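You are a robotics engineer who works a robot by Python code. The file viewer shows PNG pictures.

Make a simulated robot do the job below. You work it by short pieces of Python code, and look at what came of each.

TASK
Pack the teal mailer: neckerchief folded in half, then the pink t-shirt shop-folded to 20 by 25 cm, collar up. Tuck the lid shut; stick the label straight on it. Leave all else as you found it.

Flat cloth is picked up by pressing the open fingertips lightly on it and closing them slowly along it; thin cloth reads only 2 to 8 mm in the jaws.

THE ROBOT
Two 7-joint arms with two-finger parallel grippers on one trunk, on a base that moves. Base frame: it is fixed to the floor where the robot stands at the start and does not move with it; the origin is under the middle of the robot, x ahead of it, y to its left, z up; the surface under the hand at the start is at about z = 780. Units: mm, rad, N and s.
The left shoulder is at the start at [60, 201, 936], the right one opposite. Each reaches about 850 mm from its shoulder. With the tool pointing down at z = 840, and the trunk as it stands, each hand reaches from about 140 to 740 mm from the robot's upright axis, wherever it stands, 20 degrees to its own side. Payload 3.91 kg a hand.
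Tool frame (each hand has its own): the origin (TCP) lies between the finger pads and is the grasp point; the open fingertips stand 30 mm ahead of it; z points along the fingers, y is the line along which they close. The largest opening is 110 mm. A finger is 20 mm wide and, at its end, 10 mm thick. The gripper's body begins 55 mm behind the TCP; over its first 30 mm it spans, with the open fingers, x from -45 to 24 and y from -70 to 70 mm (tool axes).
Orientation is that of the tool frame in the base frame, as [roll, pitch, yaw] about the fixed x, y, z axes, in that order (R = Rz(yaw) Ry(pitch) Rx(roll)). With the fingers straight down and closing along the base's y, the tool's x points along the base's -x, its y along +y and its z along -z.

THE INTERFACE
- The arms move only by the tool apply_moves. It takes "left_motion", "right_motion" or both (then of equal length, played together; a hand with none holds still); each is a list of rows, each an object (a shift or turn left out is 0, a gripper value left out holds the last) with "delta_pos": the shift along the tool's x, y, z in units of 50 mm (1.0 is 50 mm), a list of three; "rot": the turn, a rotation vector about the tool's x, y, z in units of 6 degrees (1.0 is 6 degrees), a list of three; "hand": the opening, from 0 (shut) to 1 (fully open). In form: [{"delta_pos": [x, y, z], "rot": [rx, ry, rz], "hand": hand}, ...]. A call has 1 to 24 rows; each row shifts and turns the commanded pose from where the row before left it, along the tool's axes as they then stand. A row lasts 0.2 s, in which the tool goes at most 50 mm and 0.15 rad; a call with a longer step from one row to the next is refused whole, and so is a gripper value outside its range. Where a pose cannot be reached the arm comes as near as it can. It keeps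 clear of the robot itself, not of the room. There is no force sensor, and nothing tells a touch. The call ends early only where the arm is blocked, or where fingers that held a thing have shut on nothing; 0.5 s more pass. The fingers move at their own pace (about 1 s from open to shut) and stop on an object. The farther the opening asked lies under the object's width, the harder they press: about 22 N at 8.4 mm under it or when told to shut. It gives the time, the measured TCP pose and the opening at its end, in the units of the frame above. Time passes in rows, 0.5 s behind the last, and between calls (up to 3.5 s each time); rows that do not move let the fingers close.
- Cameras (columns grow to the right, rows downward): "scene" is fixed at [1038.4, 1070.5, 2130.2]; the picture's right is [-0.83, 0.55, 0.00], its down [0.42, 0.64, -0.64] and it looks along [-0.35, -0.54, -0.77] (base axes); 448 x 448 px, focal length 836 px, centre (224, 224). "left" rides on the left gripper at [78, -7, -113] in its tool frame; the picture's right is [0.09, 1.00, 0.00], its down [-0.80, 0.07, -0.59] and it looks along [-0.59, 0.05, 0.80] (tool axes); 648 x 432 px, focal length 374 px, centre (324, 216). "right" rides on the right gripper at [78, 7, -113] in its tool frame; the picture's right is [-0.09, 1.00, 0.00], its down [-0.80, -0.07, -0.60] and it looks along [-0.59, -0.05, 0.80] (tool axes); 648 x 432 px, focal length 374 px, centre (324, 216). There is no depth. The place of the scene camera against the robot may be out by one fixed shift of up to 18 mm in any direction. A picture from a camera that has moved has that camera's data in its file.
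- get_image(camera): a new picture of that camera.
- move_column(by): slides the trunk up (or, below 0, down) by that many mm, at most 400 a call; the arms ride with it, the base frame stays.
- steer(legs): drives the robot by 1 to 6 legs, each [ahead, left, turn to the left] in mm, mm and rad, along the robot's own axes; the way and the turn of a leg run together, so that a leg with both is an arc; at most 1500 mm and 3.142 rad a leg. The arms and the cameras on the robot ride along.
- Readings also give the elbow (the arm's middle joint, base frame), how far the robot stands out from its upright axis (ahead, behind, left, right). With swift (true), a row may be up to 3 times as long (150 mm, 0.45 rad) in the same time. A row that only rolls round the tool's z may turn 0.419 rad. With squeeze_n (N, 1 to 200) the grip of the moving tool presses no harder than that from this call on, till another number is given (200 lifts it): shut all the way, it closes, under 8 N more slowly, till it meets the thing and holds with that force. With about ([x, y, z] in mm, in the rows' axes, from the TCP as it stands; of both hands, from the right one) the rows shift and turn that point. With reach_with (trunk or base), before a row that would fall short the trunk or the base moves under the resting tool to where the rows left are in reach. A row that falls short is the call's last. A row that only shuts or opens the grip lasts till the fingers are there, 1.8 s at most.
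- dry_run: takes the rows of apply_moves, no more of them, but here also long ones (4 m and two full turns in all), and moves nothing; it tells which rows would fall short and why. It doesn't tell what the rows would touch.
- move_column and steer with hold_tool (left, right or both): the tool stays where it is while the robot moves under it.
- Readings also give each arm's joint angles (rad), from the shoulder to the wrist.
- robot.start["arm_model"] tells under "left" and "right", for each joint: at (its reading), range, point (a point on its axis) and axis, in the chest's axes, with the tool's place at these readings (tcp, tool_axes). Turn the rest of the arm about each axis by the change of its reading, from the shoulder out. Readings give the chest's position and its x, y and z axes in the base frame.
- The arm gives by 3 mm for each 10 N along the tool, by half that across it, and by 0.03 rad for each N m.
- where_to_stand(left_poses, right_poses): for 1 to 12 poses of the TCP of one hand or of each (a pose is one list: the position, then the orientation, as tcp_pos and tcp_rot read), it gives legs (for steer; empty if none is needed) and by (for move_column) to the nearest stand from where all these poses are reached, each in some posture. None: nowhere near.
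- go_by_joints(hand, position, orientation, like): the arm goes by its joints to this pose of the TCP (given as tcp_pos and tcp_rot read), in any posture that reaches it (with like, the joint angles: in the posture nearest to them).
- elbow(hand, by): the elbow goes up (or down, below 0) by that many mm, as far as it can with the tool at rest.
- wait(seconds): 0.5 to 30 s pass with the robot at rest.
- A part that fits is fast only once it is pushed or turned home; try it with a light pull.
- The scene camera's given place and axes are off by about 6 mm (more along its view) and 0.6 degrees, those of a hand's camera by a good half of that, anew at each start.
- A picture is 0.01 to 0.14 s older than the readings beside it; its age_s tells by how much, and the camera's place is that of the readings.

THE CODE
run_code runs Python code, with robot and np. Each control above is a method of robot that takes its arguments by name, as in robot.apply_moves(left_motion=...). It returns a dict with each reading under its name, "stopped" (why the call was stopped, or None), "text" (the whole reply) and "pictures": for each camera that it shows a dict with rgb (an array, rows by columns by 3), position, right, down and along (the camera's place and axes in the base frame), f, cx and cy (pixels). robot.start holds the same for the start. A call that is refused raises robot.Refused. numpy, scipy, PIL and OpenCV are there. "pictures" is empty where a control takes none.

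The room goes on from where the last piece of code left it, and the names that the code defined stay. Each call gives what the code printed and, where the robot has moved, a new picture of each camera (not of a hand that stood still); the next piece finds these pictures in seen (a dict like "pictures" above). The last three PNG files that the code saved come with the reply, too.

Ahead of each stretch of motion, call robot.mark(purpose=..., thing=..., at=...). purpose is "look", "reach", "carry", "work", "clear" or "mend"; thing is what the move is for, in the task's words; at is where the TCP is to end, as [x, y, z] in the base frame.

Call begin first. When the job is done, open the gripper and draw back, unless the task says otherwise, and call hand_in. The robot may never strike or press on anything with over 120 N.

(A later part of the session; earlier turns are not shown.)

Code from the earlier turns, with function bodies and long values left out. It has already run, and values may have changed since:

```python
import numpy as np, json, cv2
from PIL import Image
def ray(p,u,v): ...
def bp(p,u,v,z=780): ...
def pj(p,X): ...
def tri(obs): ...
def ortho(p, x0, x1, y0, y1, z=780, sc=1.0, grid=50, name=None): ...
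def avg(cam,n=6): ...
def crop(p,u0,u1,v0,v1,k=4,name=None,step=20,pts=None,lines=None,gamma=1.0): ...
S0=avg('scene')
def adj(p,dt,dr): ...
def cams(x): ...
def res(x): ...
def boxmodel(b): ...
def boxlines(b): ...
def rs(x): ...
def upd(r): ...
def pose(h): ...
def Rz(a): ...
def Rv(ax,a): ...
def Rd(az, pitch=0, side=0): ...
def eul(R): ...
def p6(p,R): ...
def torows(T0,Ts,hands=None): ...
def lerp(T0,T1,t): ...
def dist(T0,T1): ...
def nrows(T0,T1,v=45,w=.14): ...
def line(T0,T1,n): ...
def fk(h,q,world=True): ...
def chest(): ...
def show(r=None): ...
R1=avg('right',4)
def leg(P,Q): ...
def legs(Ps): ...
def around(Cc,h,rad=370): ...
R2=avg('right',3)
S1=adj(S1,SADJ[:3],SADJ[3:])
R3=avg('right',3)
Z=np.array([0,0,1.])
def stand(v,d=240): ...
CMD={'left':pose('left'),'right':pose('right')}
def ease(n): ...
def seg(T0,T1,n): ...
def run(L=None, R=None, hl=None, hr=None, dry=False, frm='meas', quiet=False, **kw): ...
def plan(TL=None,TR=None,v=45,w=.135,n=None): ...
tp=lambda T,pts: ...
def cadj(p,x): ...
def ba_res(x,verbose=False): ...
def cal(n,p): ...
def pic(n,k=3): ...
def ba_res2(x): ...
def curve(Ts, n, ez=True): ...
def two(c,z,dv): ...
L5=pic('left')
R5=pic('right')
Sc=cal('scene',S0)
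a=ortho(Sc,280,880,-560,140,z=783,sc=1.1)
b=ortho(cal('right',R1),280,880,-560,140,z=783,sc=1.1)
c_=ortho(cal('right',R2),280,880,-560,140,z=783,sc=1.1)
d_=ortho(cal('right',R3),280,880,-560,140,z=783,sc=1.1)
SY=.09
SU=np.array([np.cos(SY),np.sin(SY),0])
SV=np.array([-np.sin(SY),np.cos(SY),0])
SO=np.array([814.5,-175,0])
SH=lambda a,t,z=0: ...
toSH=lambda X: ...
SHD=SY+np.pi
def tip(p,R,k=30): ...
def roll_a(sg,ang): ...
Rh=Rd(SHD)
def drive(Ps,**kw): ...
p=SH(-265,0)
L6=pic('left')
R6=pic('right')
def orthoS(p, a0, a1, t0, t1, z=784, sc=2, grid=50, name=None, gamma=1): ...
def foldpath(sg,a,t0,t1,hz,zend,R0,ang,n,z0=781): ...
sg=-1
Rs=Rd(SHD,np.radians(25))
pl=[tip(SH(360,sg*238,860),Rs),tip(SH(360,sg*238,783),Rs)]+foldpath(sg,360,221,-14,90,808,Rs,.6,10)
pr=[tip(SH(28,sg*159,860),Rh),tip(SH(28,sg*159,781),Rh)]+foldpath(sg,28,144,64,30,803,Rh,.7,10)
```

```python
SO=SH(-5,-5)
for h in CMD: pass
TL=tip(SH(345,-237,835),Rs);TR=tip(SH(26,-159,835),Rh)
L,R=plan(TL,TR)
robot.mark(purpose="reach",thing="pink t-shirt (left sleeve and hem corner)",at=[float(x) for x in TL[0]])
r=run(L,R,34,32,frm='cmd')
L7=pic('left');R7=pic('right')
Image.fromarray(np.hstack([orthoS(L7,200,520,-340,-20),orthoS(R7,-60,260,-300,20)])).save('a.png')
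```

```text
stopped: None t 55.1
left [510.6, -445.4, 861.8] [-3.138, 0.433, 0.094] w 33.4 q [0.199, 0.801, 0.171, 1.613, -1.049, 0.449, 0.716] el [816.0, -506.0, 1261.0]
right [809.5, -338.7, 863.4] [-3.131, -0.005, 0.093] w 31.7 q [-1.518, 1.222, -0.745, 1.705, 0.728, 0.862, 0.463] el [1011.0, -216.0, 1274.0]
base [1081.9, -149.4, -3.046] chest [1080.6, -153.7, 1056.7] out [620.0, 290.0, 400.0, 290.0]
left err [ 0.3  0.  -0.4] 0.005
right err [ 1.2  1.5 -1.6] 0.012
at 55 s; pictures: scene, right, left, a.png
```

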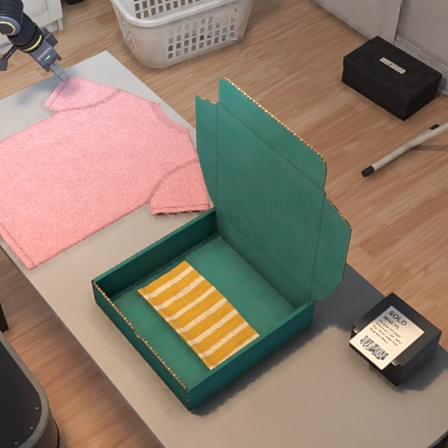

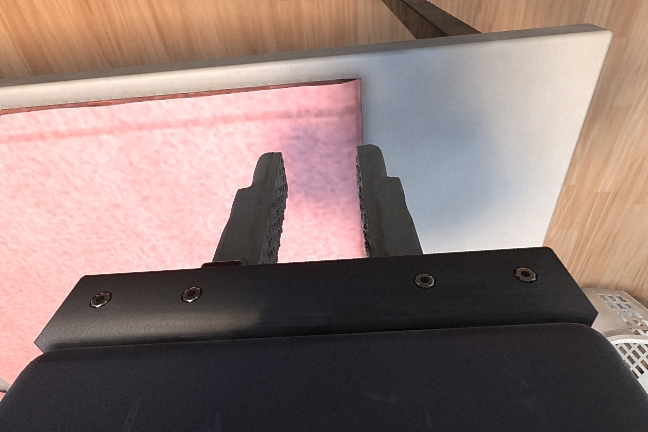

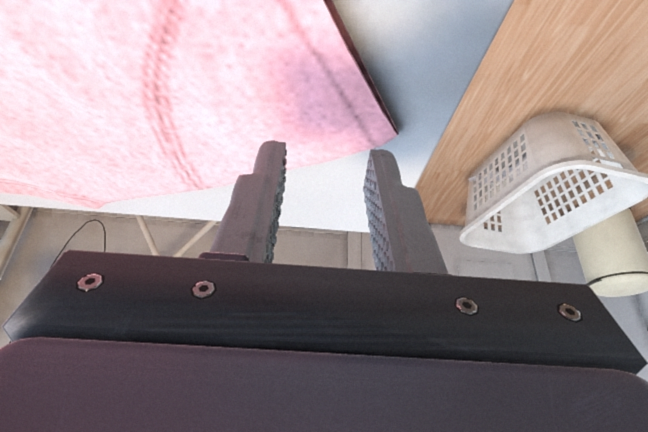

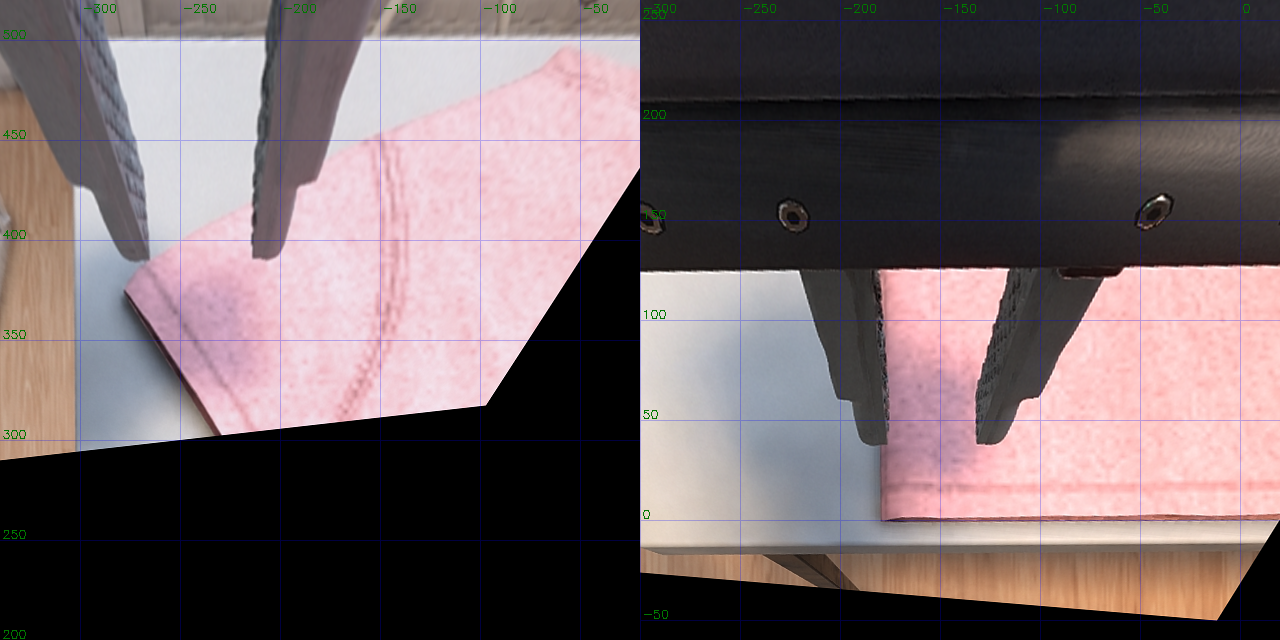

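```python
def resync(h,k=.7):
    # take most of a steady tracking error into the tracked command
    CMD[h]=lerp(CMD[h],pose(h),k)
resync('left');resync('right')
sg=-1
robot.mark(purpose="reach",thing="pink t-shirt (left sleeve and hem corner)",at=[float(x) for x in tip(SH(364,sg*236,783.7),Rs)[0]])
zs=[.4,.8,.94,1]
L=[lerp(CMD['left'],tip(SH(364,sg*236,783.5),Rs),k) for k in zs];R=[lerp(CMD['right'],tip(SH(26,sg*157,779.5),Rh),k) for k in zs]
r=run(L,R,frm='cmd')
print(toSH(pose('left')[0]+30*pose('left')[1][:,2]),toSH(pose('right')[0]+30*pose('right')[1][:,2]))
```

```text
stopped: None t 56.2
left [491.9, -445.3, 813.7] [-3.14, 0.436, 0.091] w 33.7 q [0.182, 0.942, 0.106, 1.517, -1.091, 0.379, 0.75] el [785.0, -497.0, 1227.0]
right [808.5, -338.6, 811.9] [-3.138, 0.0, 0.094] w 31.7 q [-1.456, 1.316, -0.661, 1.7, 0.778, 0.735, 0.424] el [992.0, -235.0, 1249.0]
base [1082.0, -149.4, -3.046] chest [1081.3, -153.2, 1057.1] out [640.0, 290.0, 390.0, 290.0]
left err [0.7 0.9 3. ] 0.002
right err [ 0.4 -0.4  2.4] 0.005
[ 363.25806071 -235.17609369  786.50658913] [  25.68027816 -157.29081731  781.90019361]
at 56 s; pictures: scene, right, left
```

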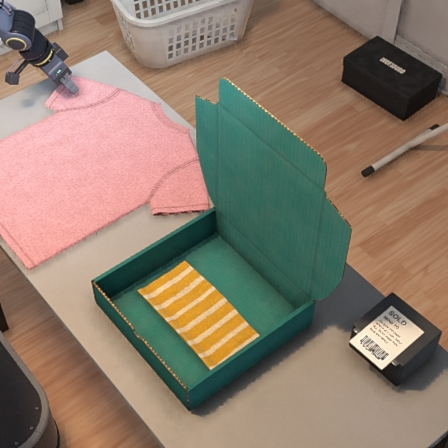

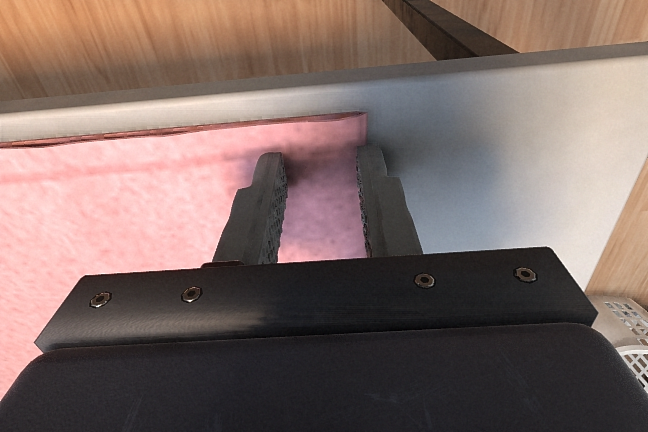

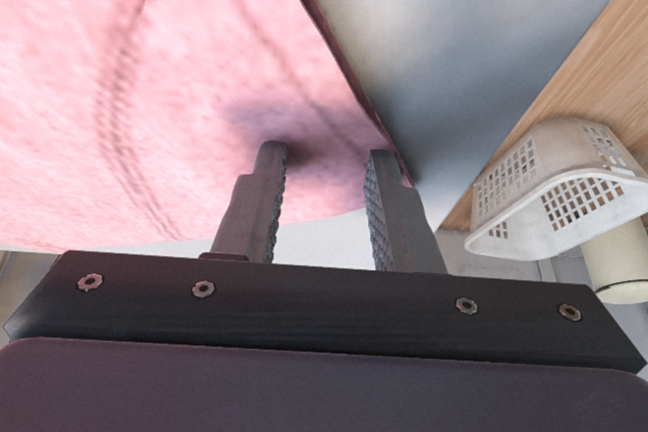

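```python
def pinch_rows(T,w0,dirv,wend=4,n=6):
    # close from w0; the TCP follows so that the finger on the side of dirv stays put (one row late, as the jaws are)
    ws=list(np.linspace(w0,0,n+1)[1:])+[0]
    lag=[w0]+ws[:-1]
    return [(T[0]+dirv*(w0-max(w,wend))/2,T[1]) for w in lag],ws
robot.mark(purpose="work",thing="pink t-shirt (left sleeve and hem corner)",at=[float(x) for x in CMD['left'][0]-sg*SV*15])
L,wl=pinch_rows(CMD['left'],34,-sg*SV);R,wr=pinch_rows(CMD['right'],32,-sg*SV)
r=run(L,R,wl,wr,frm='cmd')
```

```text
stopped: None t 58.3
left [489.2, -431.2, 813.7] [-3.138, 0.438, 0.091] w 2.4 q [0.141, 0.949, 0.089, 1.517, -1.096, 0.379, 0.789] el [780.0, -487.0, 1228.0]
right [806.4, -324.8, 812.0] [3.138, 0.002, 0.093] w 4.0 q [-1.438, 1.286, -0.651, 1.752, 0.785, 0.695, 0.384] el [986.0, -230.0, 1256.0]
base [1081.9, -149.5, -3.046] chest [1081.1, -153.5, 1056.7] out [640.0, 290.0, 380.0, 290.0]
left err [-0.7  0.   3. ] 0.004
right err [-0.5 -0.5  2.5] 0.005
at 58 s; pictures: scene, right, left
```

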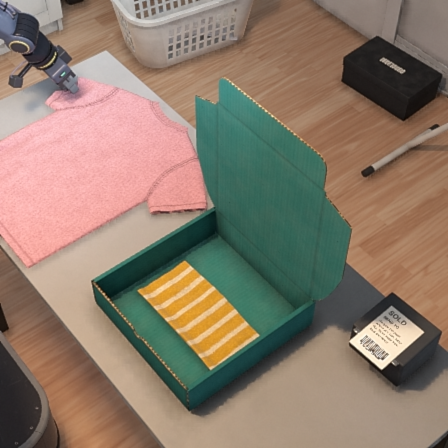

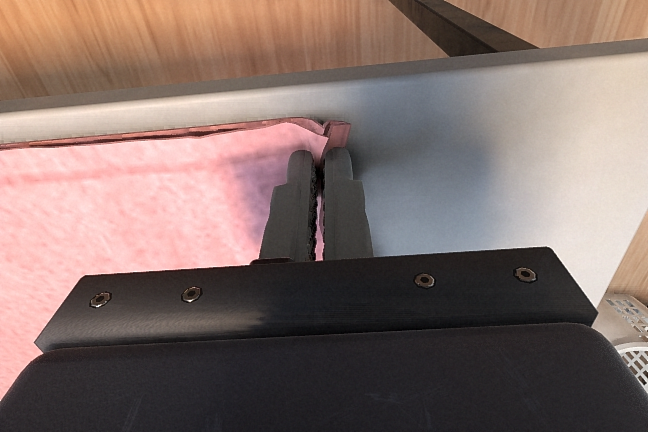

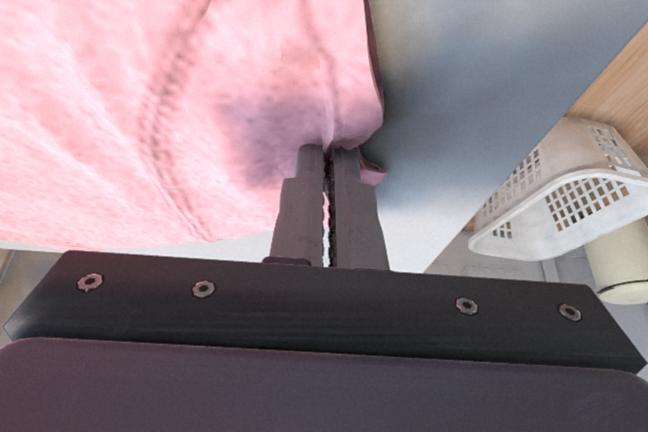

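```python
S8=pic('scene',6)
a=orthoS(cal('scene',S1),-30,520,-320,320,sc=1.2);b=orthoS(S8,-30,520,-320,320,sc=1.2)
Image.fromarray(np.hstack([a,b])).save('a.png')
L8=pic('left');R8=pic('right')
Image.fromarray(np.hstack([crop(L8,200,440,40,260,3),crop(R8,200,440,40,260,3)])).save('b.png')
```

```text
at 58 s; pictures: a.png, b.png
```

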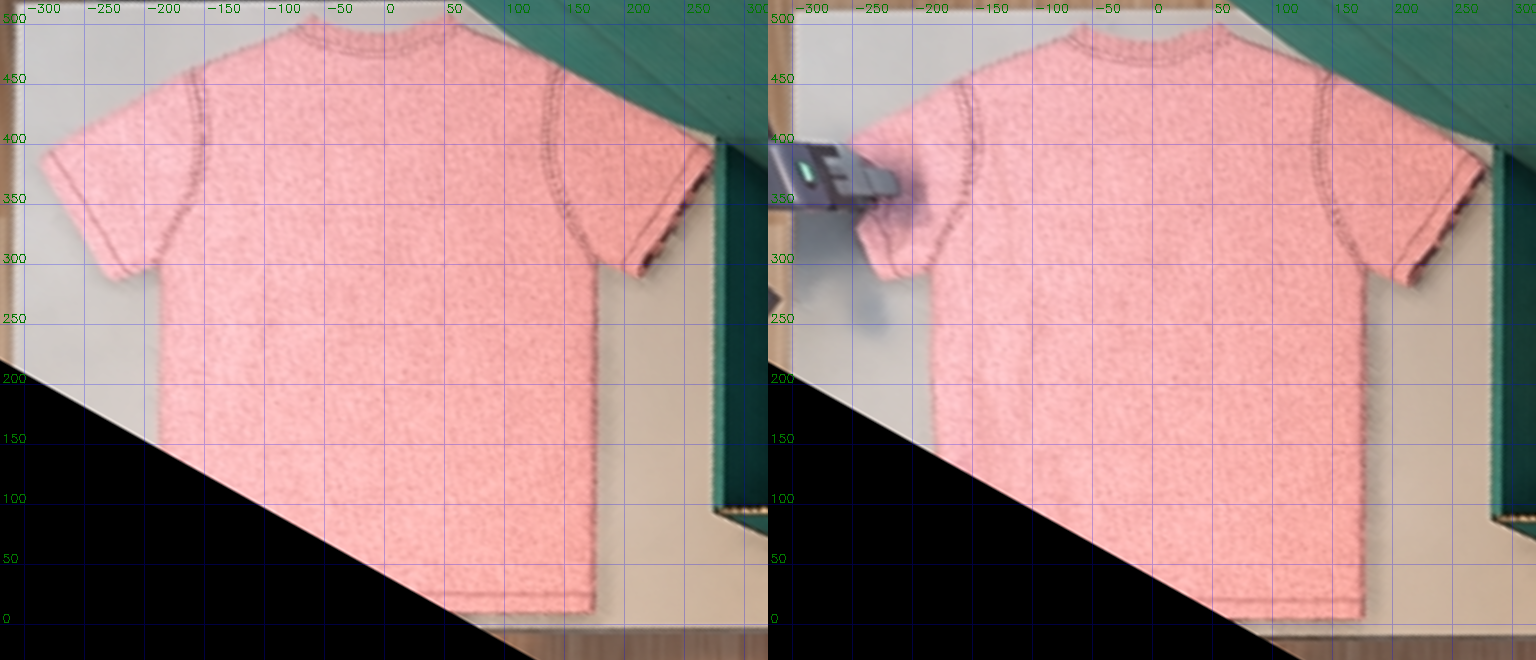

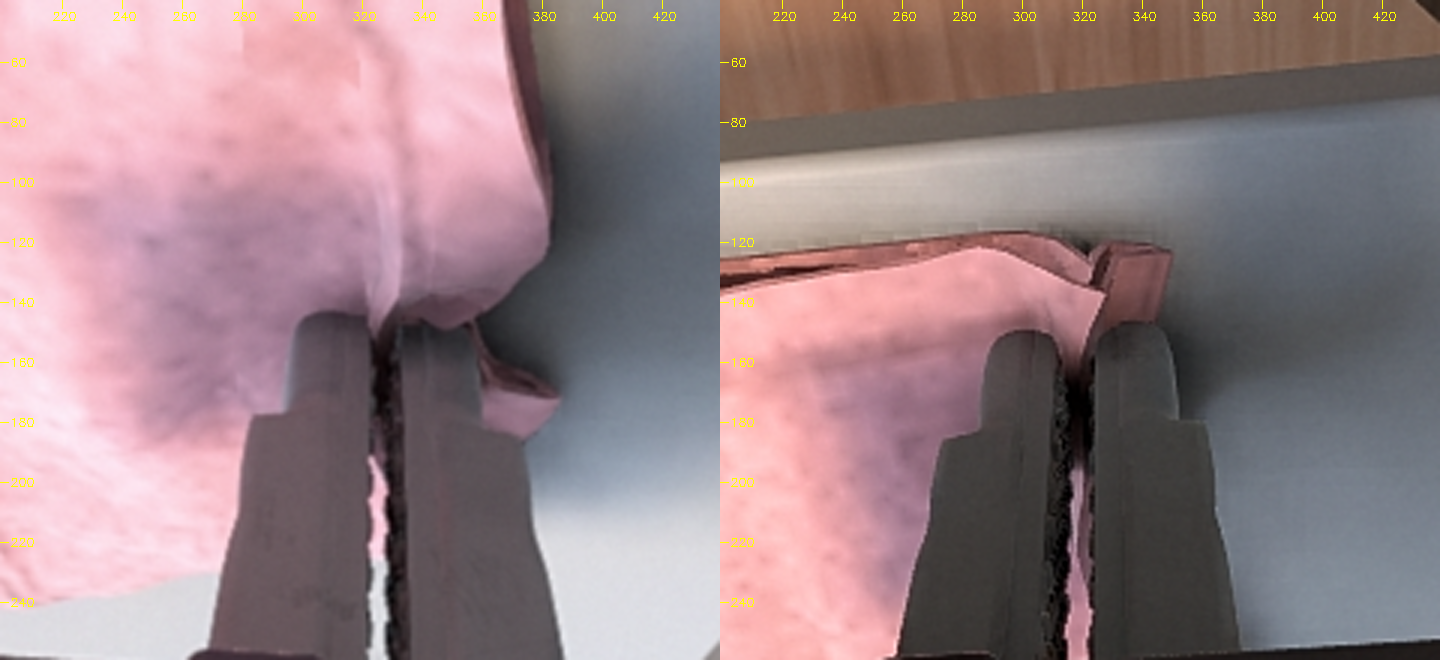

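```python
SO=SH(0,-6)
tl=toSH(CMD['left'][0]+30*CMD['left'][1][:,2]);tr=toSH(CMD['right'][0]+30*CMD['right'][1][:,2]);print(tl,tr)
N=14
FL=foldpath(sg,tl[0],-tl[1],-14,92,808,Rs,.6,N,z0=786);FR=foldpath(sg,tr[0],-tr[1],62,32,803,Rh,.7,N,z0=782)
robot.mark(purpose="work",thing="pink t-shirt (fold left side in)",at=[float(x) for x in FL[-1][0]])
r=run(FL[:7],FR[:7],frm='cmd')
```

```text
[ 364.  -215.   783.5] [  26.  -137.   779.5]
stopped: None t 60.9
left [478.7, -309.3, 914.2] [2.82, 0.415, -0.044] w 2.2 q [-0.29, 0.934, 0.061, 1.419, -1.121, 0.864, 0.972] el [782.0, -379.0, 1272.0]
right [802.3, -275.4, 852.2] [2.789, 0.002, 0.096] w 3.7 q [-1.04, 0.904, -0.346, 2.108, 1.066, 0.309, -0.227] el [883.0, -113.0, 1331.0]
base [1081.9, -149.4, -3.046] chest [1080.2, -152.8, 1056.1] out [640.0, 290.0, 290.0, 300.0]
left err [-0.2 -0.1 -0.8] 0.007
right err [-0.3  1.3 -0.5] 0.007
at 61 s; pictures: scene, right, left
```

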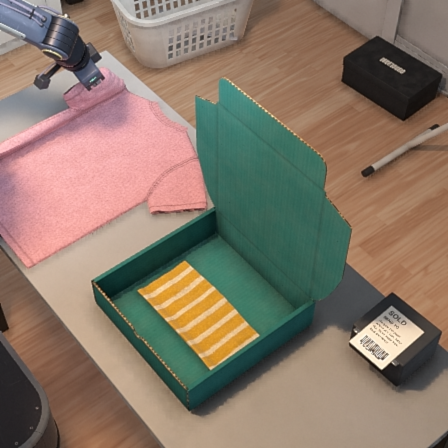

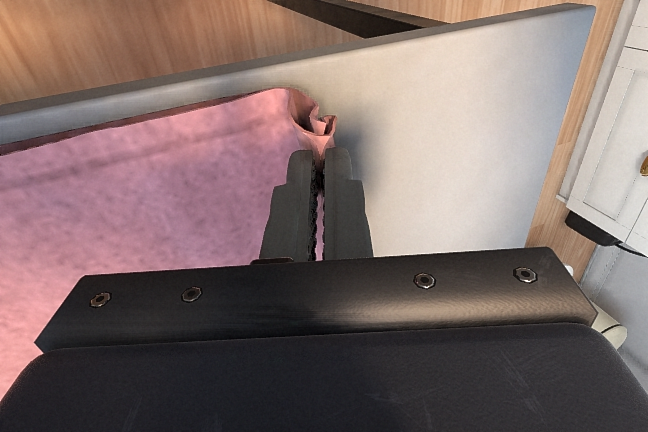

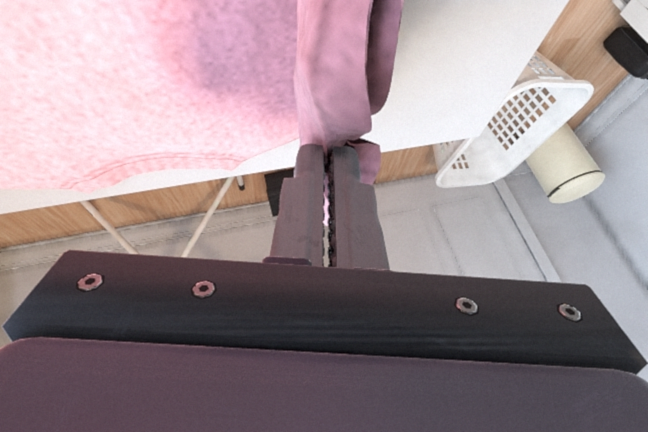

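```python
r=run(FL[7:],FR[7:],frm='cmd')
S9=pic('scene',6)
orthoS(S9,-30,520,-320,320,sc=1.6,name='a.png',gamma=1.5)
```

```text
stopped: None t 63.7
left [468.2, -187.9, 830.1] [2.498, 0.359, -0.164] w 2.2 q [-0.545, 1.417, 0.005, 0.986, -1.166, 1.183, 1.056] el [743.0, -241.0, 1164.0]
right [798.1, -231.0, 824.9] [2.435, 0.0, 0.093] w 3.7 q [0.251, 1.126, 0.653, 2.295, 0.829, -0.305, -0.749] el [698.0, 136.0, 1167.0]
base [1081.9, -149.4, -3.046] chest [1079.6, -151.6, 1055.6] out [640.0, 290.0, 300.0, 400.0]
left err [ 0.3 -0.1 -0.3] 0.005
right err [-0.3 -0.7 -1. ] 0.007
at 64 s; pictures: scene, right, left, a.png
```

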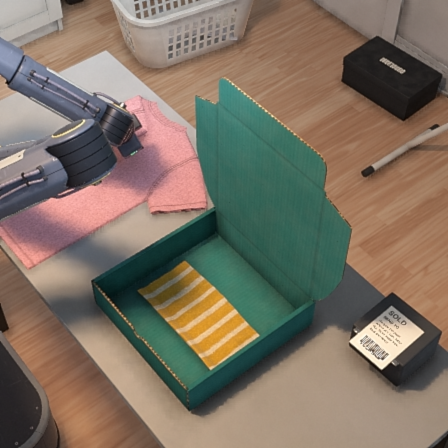

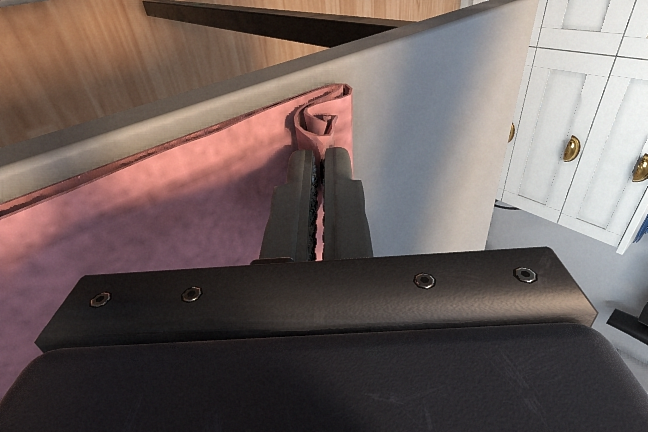

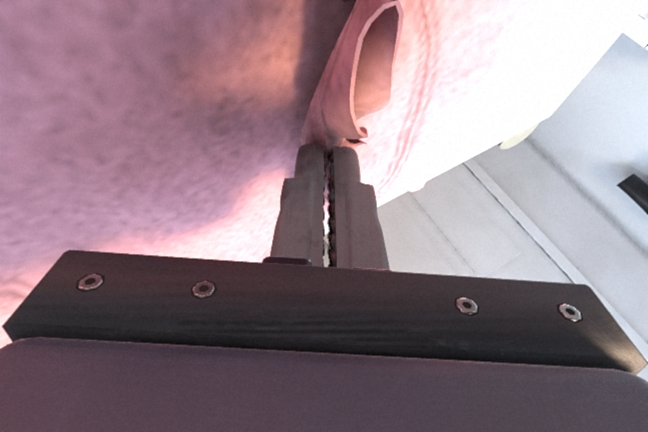

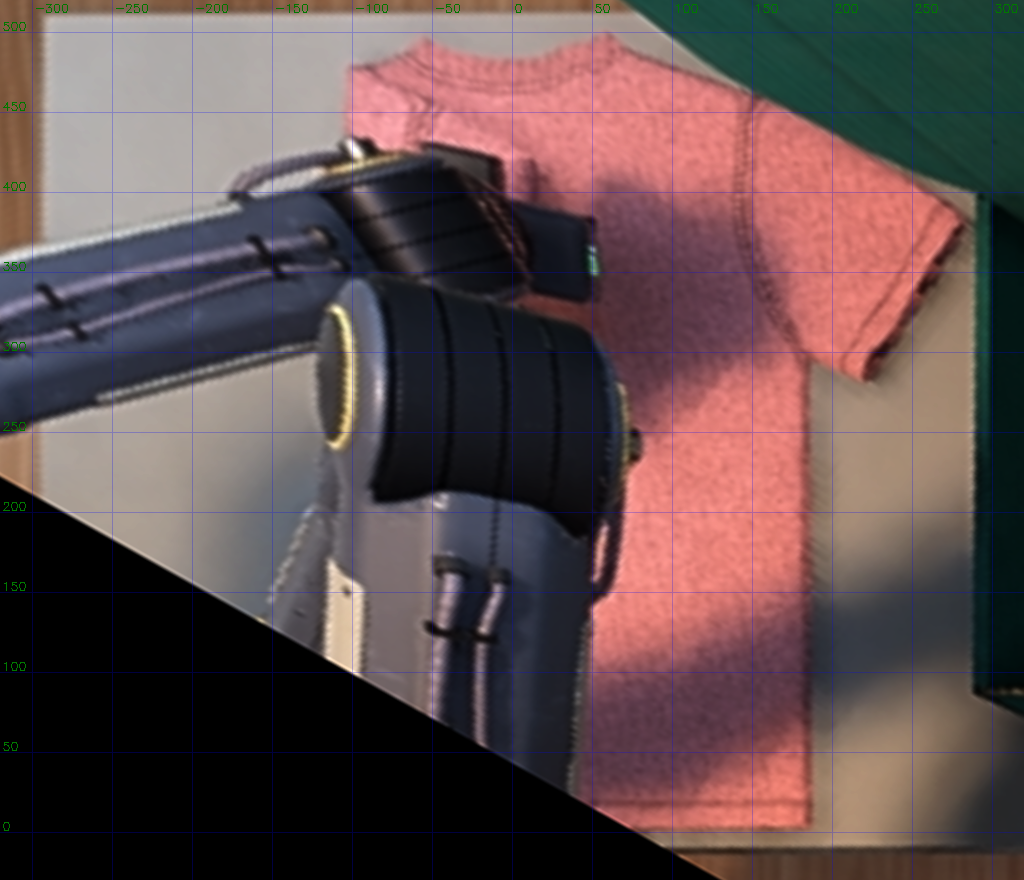

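```python
R9=pic('right');print('hem fold',toSH(bp(R9,351,88,786)))
def release_rows(T,sg,w=46):
    inner=T[1][:,1]*np.sign(T[1][:,1]@(-sg*SV))   # direction of the inner (lower) finger
    back=-T[1][:,2]
    P=[(T[0],T[1]),(T[0]-inner*4,T[1]),(T[0]-inner*9+back*4,T[1]),(T[0]-inner*9+back*22,T[1]),(T[0]-inner*9+back*50+Z*5,T[1]),(T[0]-inner*9+back*70+Z*15,T[1])]
    return P,[20,w,w,w,w,w]
L,wl=release_rows(CMD['left'],sg);R,wr=release_rows(CMD['right'],sg)
robot.mark(purpose="clear",thing="pink t-shirt",at=[float(x) for x in L[-1][0]])
r=run(L,R,wl,wr,frm='cmd')
L10=pic('left');R10=pic('right')
Image.fromarray(np.hstack([orthoS(L10,150,520,-200,120,z=788,gamma=1.5),orthoS(R10,-40,330,-200,120,z=788)])).save('a.png')
```

```text
hem fold [  1.66013    -98.43554845 786.        ]
stopped: None t 65.9
left [494.8, -156.7, 903.2] [2.498, 0.358, -0.164] w 46.2 q [-0.637, 1.285, 0.035, 1.047, -1.103, 1.297, 1.03] el [768.0, -235.0, 1212.0]
right [794.9, -192.1, 899.8] [2.431, -0.002, 0.091] w 45.8 q [0.059, 0.642, 0.433, 2.382, 1.011, 0.106, -0.719] el [792.0, 127.0, 1306.0]
base [1081.9, -149.4, -3.046] chest [1080.2, -151.5, 1055.5] out [610.0, 290.0, 300.0, 380.0]
left err [-0.   0.2  0.3] 0.004
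right err [-0.1  0.2 -0.5] 0.011
at 66 s; pictures: scene, right, left, a.png
```

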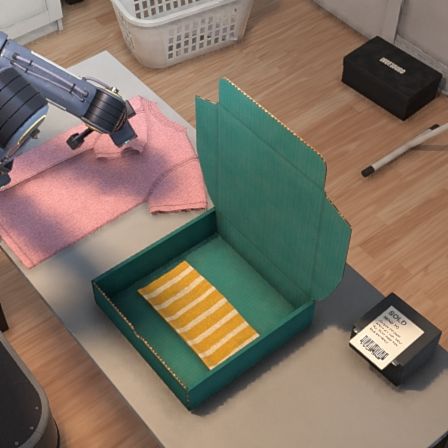

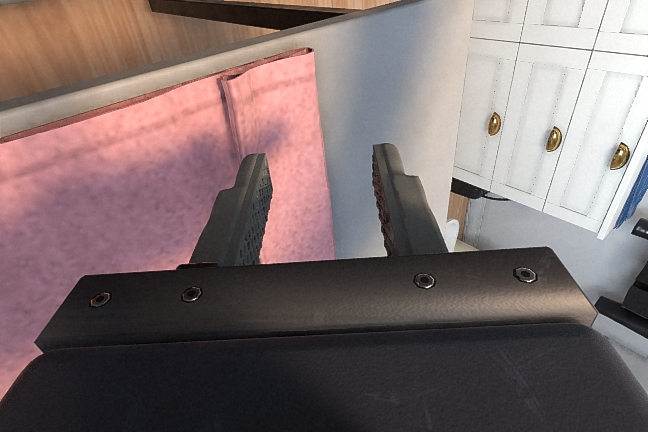

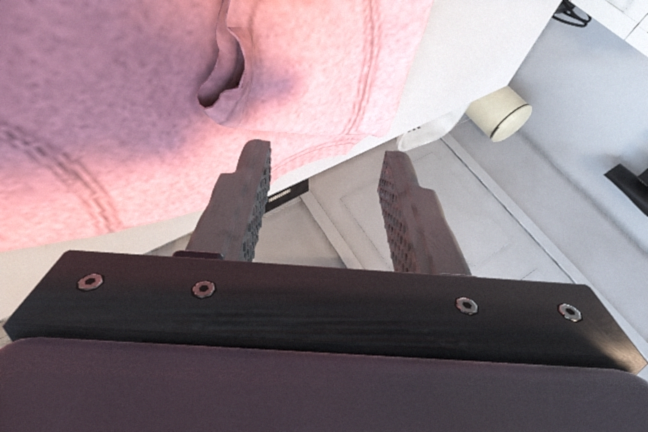

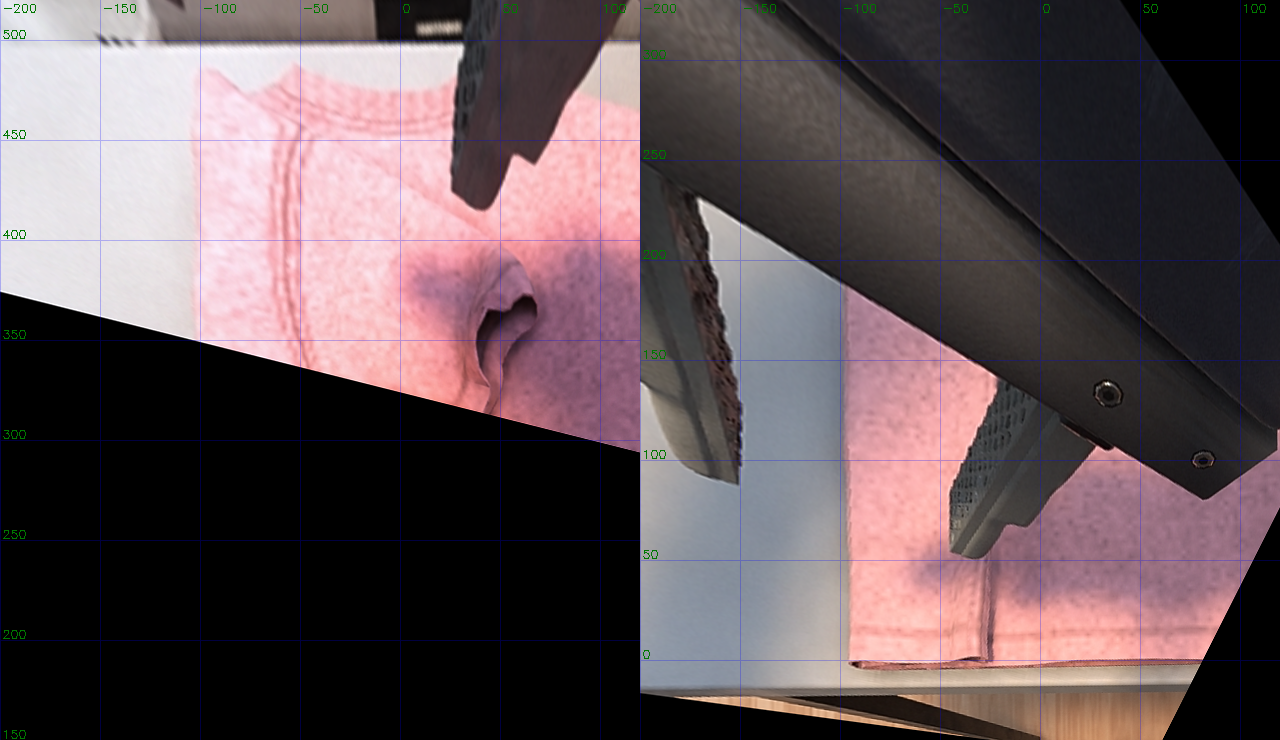

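```python
sg=1;Rs=Rd(SHD,np.radians(28))
TLh=tip(SH(28,159,835),Rh);TRs=tip(SH(335,232,835),Rs)
WL=[CMD['left'],tip(SH(210,-50,885),lerp(CMD['left'],TLh,.4)[1]),tip(SH(70,0,880),lerp(CMD['left'],TLh,.85)[1]),TLh]
WR=[CMD['right'],tip(SH(80,150,885),lerp(CMD['right'],TRs,.45)[1]),tip(SH(210,225,875),lerp(CMD['right'],TRs,.85)[1]),TRs]
L=curve(WL,16);R=curve(WR,16)
print([round(np.linalg.norm(a[0]-b[0])) for a,b in zip(L,R)])
print([(round(dist(a,b)[0]),round(dist(a,b)[1],2)) for a,b in zip(L[:-1],L[1:])]);print([(round(dist(a,b)[0]),round(dist(a,b)[1],2)) for a,b in zip(R[:-1],R[1:])])
if run(L,R,dry=True):
    robot.mark(purpose="reach",thing="pink t-shirt (right sleeve and hem corner)",at=[float(x) for x in TRs[0]])
    r=run(L,R,32,34,frm='cmd')
    L11=pic('left');R11=pic('right')
    Image.fromarray(np.hstack([orthoS(L11,-60,260,-60,260),orthoS(R11,200,520,40,360)])).save('a.png')
```

```text
[287, 263, 248, 240, 235, 229, 220, 218, 227, 240, 248, 254, 263, 275, 292, 302]
[(37, np.float64(0.06)), (33, np.float64(0.06)), (30, np.float64(0.06)), (27, np.float64(0.06)), (28, np.float64(0.07)), (34, np.float64(0.07)), (37, np.float64(0.07)), (33, np.float64(0.07)), (24, np.float64(0.07)), (21, np.float64(0.02)), (26, np.float64(0.02)), (31, np.float64(0.02)), (35, np.float64(0.02)), (38, np.float64(0.02)), (20, np.float64(0.01))]
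[(35, np.float64(0.07)), (33, np.float64(0.07)), (30, np.float64(0.07)), (28, np.float64(0.07)), (25, np.float64(0.07)), (24, np.float64(0.07)), (29, np.float64(0.07)), (32, np.float64(0.07)), (33, np.float64(0.07)), (30, np.float64(0.07)), (28, np.float64(0.03)), (29, np.float64(0.03)), (30, np.float64(0.03)), (31, np.float64(0.03)), (16, np.float64(0.01))]
every row is in reach
stopped: None t 69.6
left [778.6, -29.5, 865.1] [-3.142, 0.0, 0.091] w 32.3 q [-0.709, 1.044, 0.351, 1.744, -0.717, 0.831, 1.539] el [809.0, -259.0, 1281.0]
right [479.4, 16.2, 859.1] [3.135, 0.487, 0.089] w 33.7 q [-0.291, 0.841, -0.499, 1.71, 0.281, 0.152, -0.314] el [762.0, 29.0, 1293.0]
base [1081.9, -149.4, -3.046] chest [1079.9, -151.3, 1056.0] out [610.0, 290.0, 300.0, 290.0]
left err [0.3 0.2 0.1] 0.001
right err [-0.6 -0.5 -2.4] 0.006
at 70 s; pictures: scene, right, left, a.png
```

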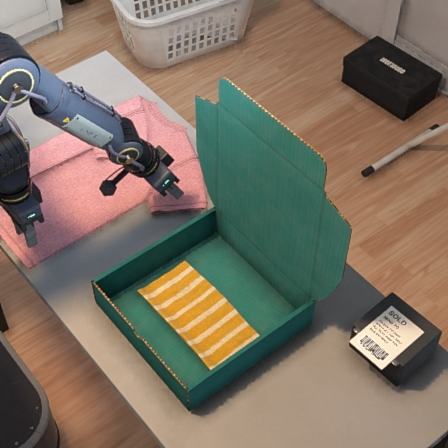

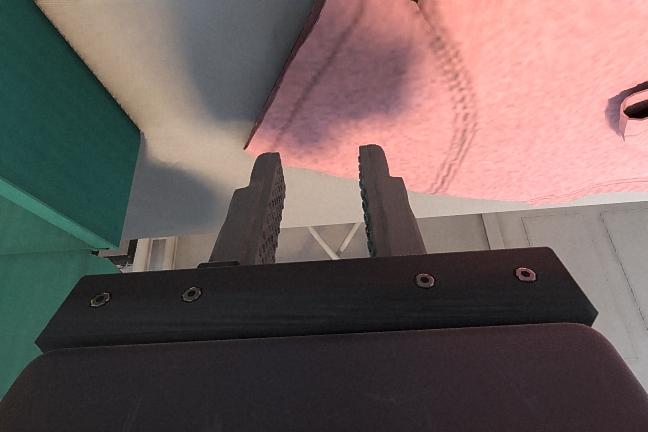

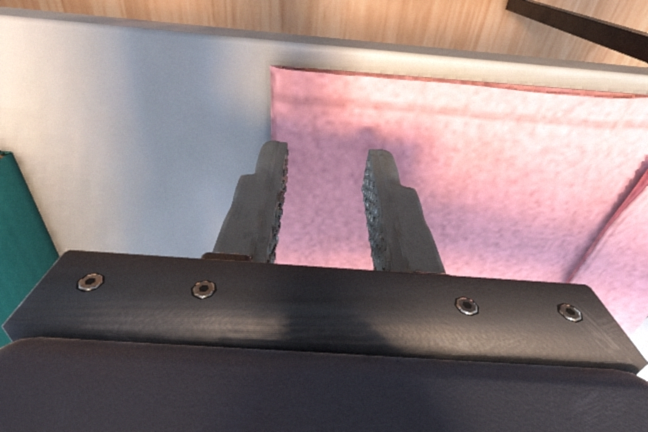

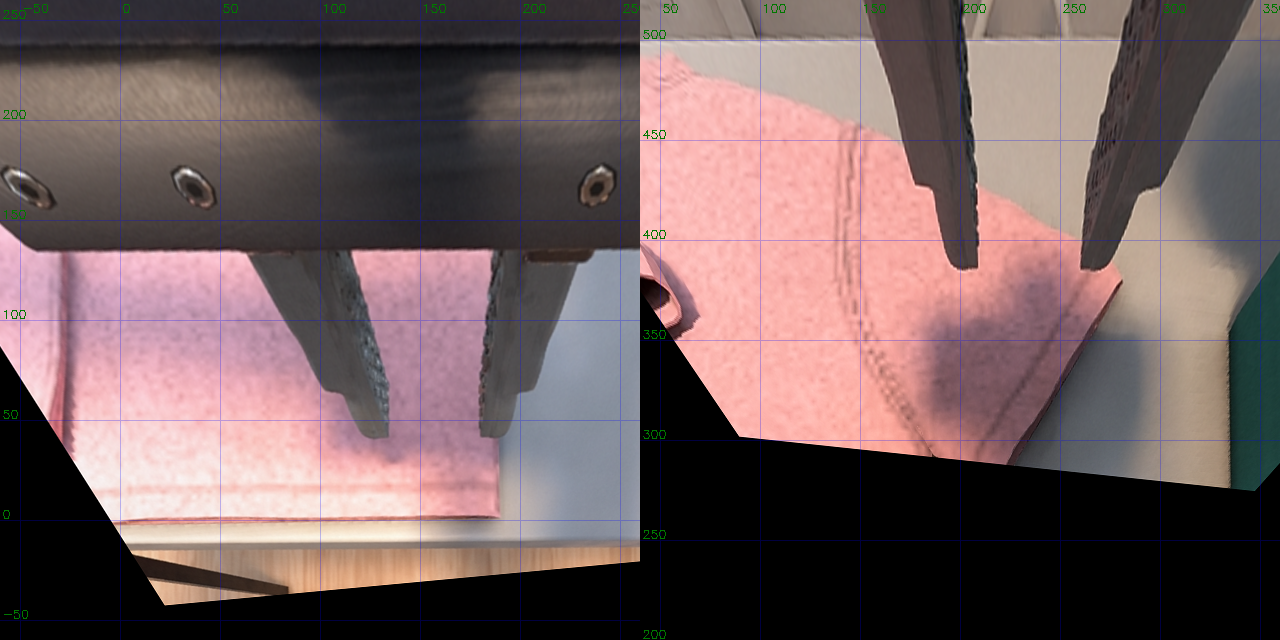

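```python
resync('left');resync('right')
gs=tip(SH(361,237,784),Rs);gh=tip(SH(28,167,779.5),Rh)
robot.mark(purpose="reach",thing="pink t-shirt (right sleeve and hem corner)",at=[float(x) for x in gs[0]])
L=[lerp(CMD['left'],gh,k) for k in zs];R=[lerp(CMD['right'],gs,k) for k in zs]
r=run(L,R,frm='cmd')
def pinch_rows(T,w0,dirv,wend=4,n=6,lead=1.):
    ws=list(np.linspace(w0,0,n+1)[1:])+[0]
    return [(T[0]+dirv*min((w0-max(w,wend))/2+lead,(w0-wend)/2),T[1]) for w in ws],ws
if (pose('left')[0]-gh[0])[2]>1 and (pose('right')[0]-gs[0])[2]>1:
    robot.mark(purpose="work",thing="pink t-shirt (right sleeve and hem corner)",at=[float(x) for x in gs[0]-SV*15])
    L,wl=pinch_rows(CMD['left'],32,-sg*SV);R,wr=pinch_rows(CMD['right'],34,-sg*SV)
    r=run(L,R,wl,wr,frm='cmd')
    S12=pic('scene',6);orthoS(S12,-30,520,-320,320,sc=1.6,name='a.png',gamma=1.5)
```

```text
stopped: None t 70.7
left [777.5, -21.6, 812.4] [-3.14, 0.002, 0.091] w 32.3 q [-0.738, 1.173, 0.279, 1.707, -0.766, 0.724, 1.576] el [798.0, -228.0, 1251.0]
right [453.7, 18.9, 812.8] [3.142, 0.496, 0.092] w 33.7 q [-0.185, 0.977, -0.428, 1.588, 0.279, 0.108, -0.33] el [728.0, 33.0, 1252.0]
base [1082.0, -149.4, -3.046] chest [1080.8, -151.7, 1056.4] out [630.0, 290.0, 300.0, 290.0]
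left err [-0.1  0.1  2.9] 0.003
right err [ 0.  -0.5  2.3] 0.008
stopped: None t 73.0
left [778.7, -34.9, 812.4] [-3.138, 0.0, 0.091] w 4.0 q [-0.712, 1.152, 0.283, 1.754, -0.796, 0.703, 1.59] el [795.0, -238.0, 1255.0]
right [453.9, 3.7, 812.9] [-3.14, 0.496, 0.089] w 2.9 q [-0.237, 0.998, -0.456, 1.587, 0.298, 0.106, -0.297] el [729.0, 17.0, 1252.0]
base [1081.9, -149.5, -3.046] chest [1080.5, -151.6, 1056.6] out [630.0, 290.0, 300.0, 290.0]
left err [-0.1  0.7  2.9] 0.004
right err [-1.1 -0.7  2.4] 0.008
at 73 s; pictures: scene, right, left, a.png
```

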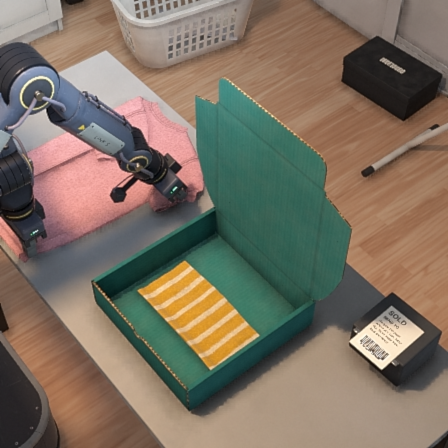

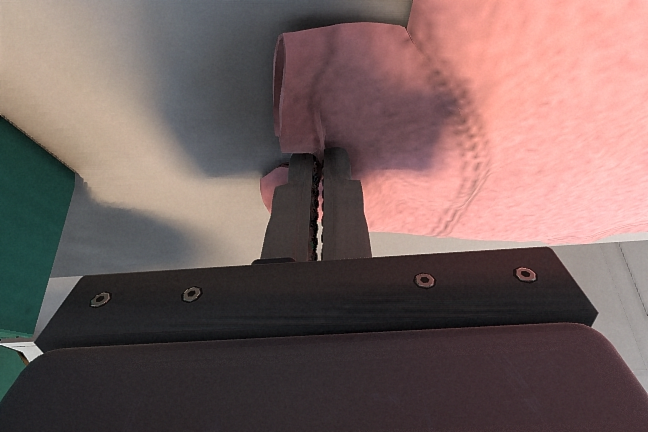

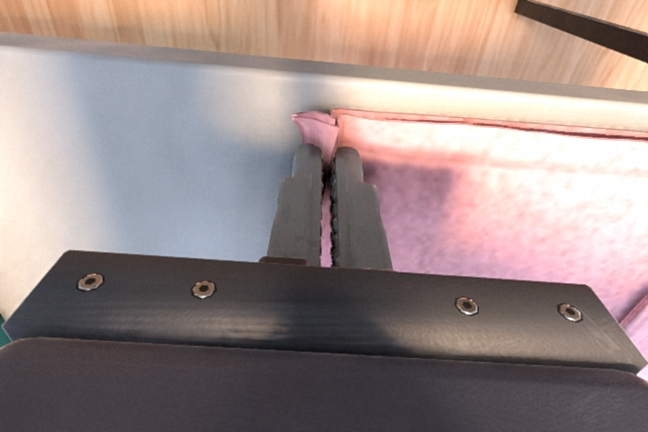

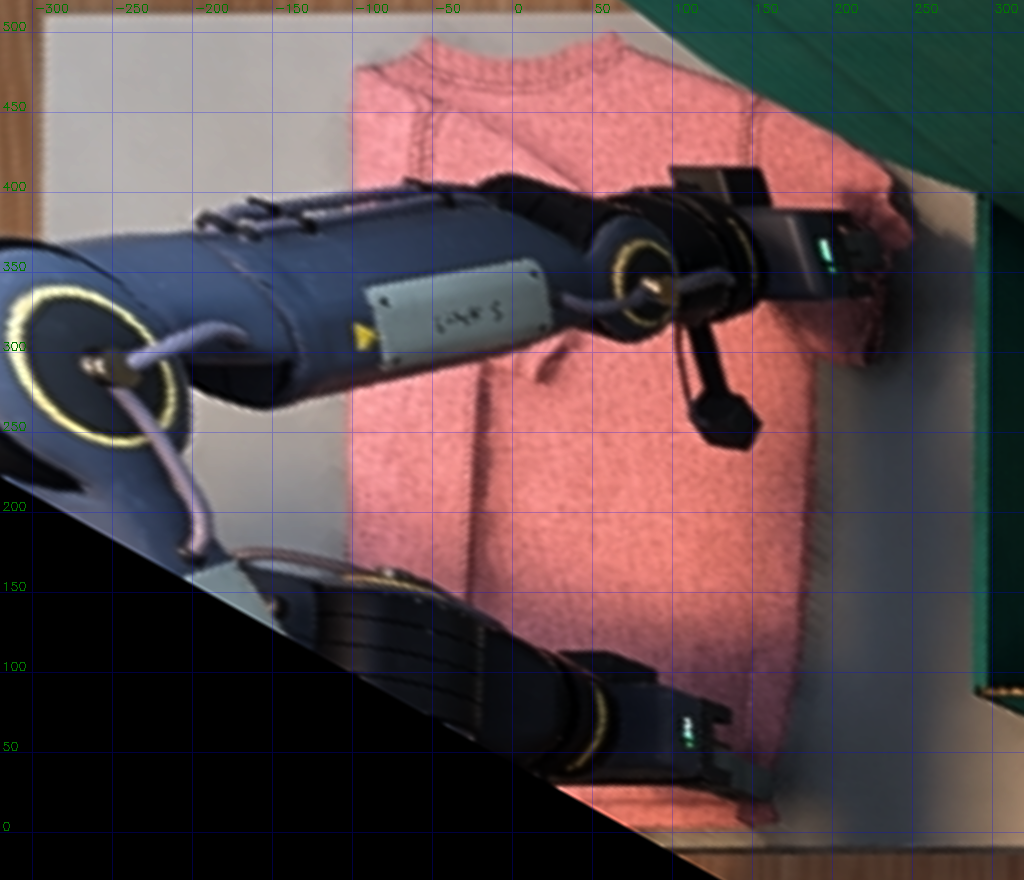

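```python
tl=toSH(CMD['left'][0]+30*CMD['left'][1][:,2]);tr=toSH(CMD['right'][0]+30*CMD['right'][1][:,2]);print(tl,tr)
N=14
FR=foldpath(sg,tr[0],tr[1],-20,96,814,Rs,.6,N,z0=786);FL=foldpath(sg,tl[0],tl[1],68,33,803,Rh,.7,N,z0=782)
if run(FL,FR,dry=True):
    robot.mark(purpose="work",thing="pink t-shirt (fold right side in)",at=[float(x) for x in FR[-1][0]])
    r=run(FL,FR,frm='cmd')
    S13=pic('scene',6);orthoS(S13,-30,520,-320,320,sc=1.6,name='a.png',gamma=1.5)
```

```text
[ 28.  153.  779.5] [361. 222. 784.]
every row is in reach
stopped: None t 78.0
left [788.0, -139.0, 826.2] [-2.438, -0.002, 0.089] w 3.7 q [0.562, 1.375, 0.958, 2.302, -1.958, 0.646, 1.831] el [780.0, -572.0, 1057.0]
right [477.6, -252.3, 835.3] [-2.484, 0.398, 0.381] w 2.6 q [-1.033, 1.726, -1.148, 0.974, 0.255, 0.916, 0.49] el [860.0, -259.0, 1105.0]
base [1081.9, -149.4, -3.046] chest [1080.2, -153.5, 1055.8] out [640.0, 290.0, 460.0, 300.0]
left err [-0.2  0.5  0.3] 0.004
right err [-0.5 -0.8 -0.6] 0.001
at 78 s; pictures: scene, right, left, a.png
```

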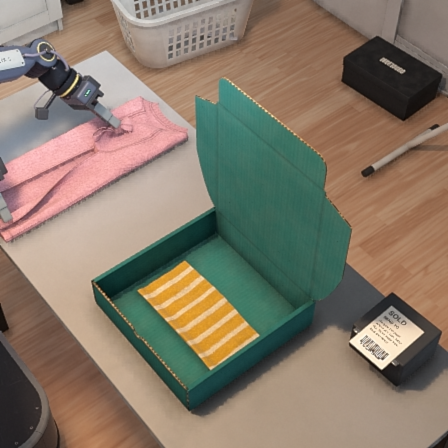

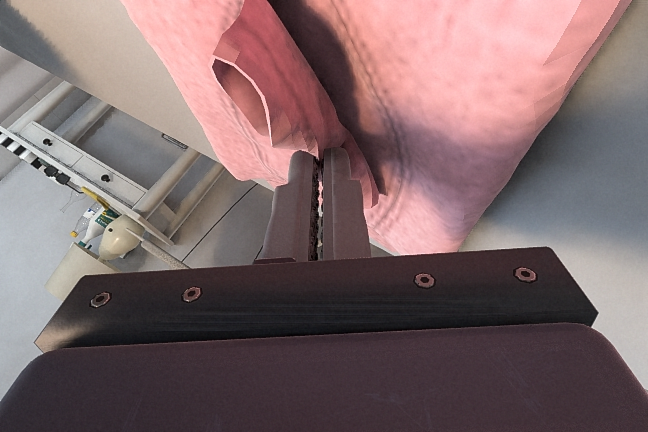

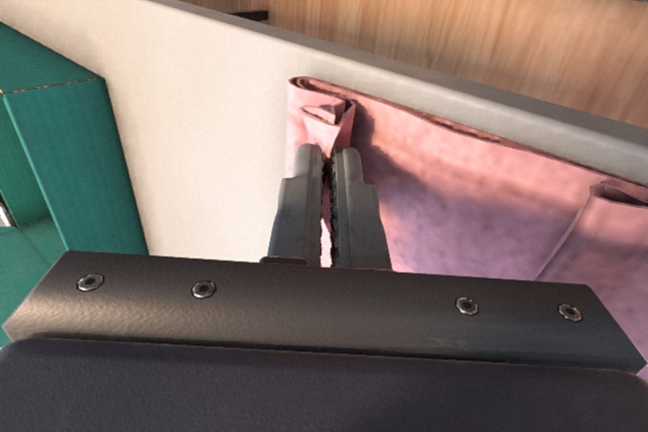

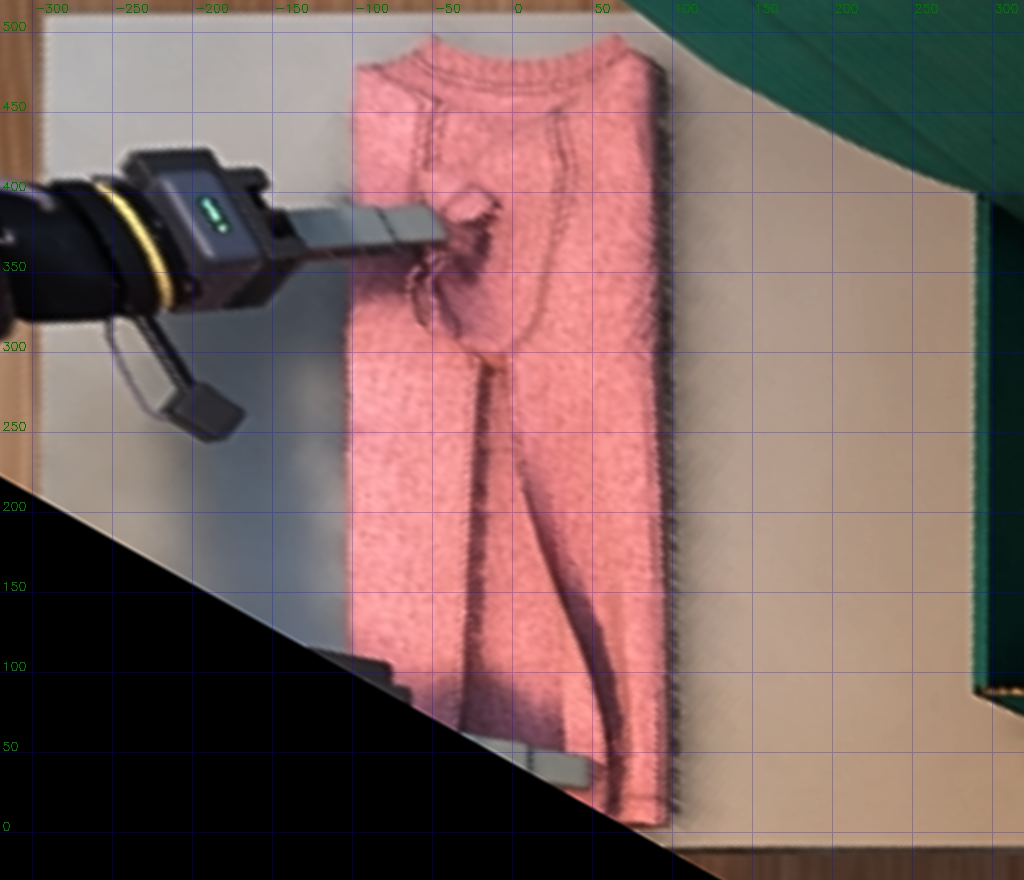

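```python
L,wl=release_rows(CMD['left'],sg);R,wr=release_rows((CMD['right'][0]+SV*6-Z*2,CMD['right'][1]),sg)
robot.mark(purpose="clear",thing="pink t-shirt",at=[float(x) for x in R[-1][0]])
r=run(L,R,wl,wr,frm='cmd')
L14=pic('left');R14=pic('right');S14=pic('scene',6)
Image.fromarray(np.hstack([orthoS(L14,-30,520,-140,140,z=788,sc=1.8),orthoS(R14,-30,520,-140,140,z=790,sc=1.8),orthoS(S14,-30,520,-140,140,z=788,gamma=1.5,sc=1.8)])).save('a.png')
```

```text
stopped: None t 79.9
left [789.1, -150.5, 854.0] [-2.436, -0.004, 0.087] w 46.0 q [0.66, 1.414, 1.126, 2.337, -1.822, 0.792, 1.709] el [799.0, -592.0, 1036.0]
right [502.2, -261.0, 880.0] [-2.483, 0.395, 0.38] w 45.5 q [-1.127, 1.641, -1.147, 1.066, 0.243, 0.955, 0.463] el [887.0, -263.9, 1139.0]
base [1081.9, -149.4, -3.046] chest [1080.3, -153.6, 1056.4] out [610.0, 290.0, 480.0, 290.0]
left err [ -2.5  27.1 -46.3] 0.007
right err [-10.6   8.9 -25. ] 0.003
at 80 s; pictures: scene, right, left, a.png
```

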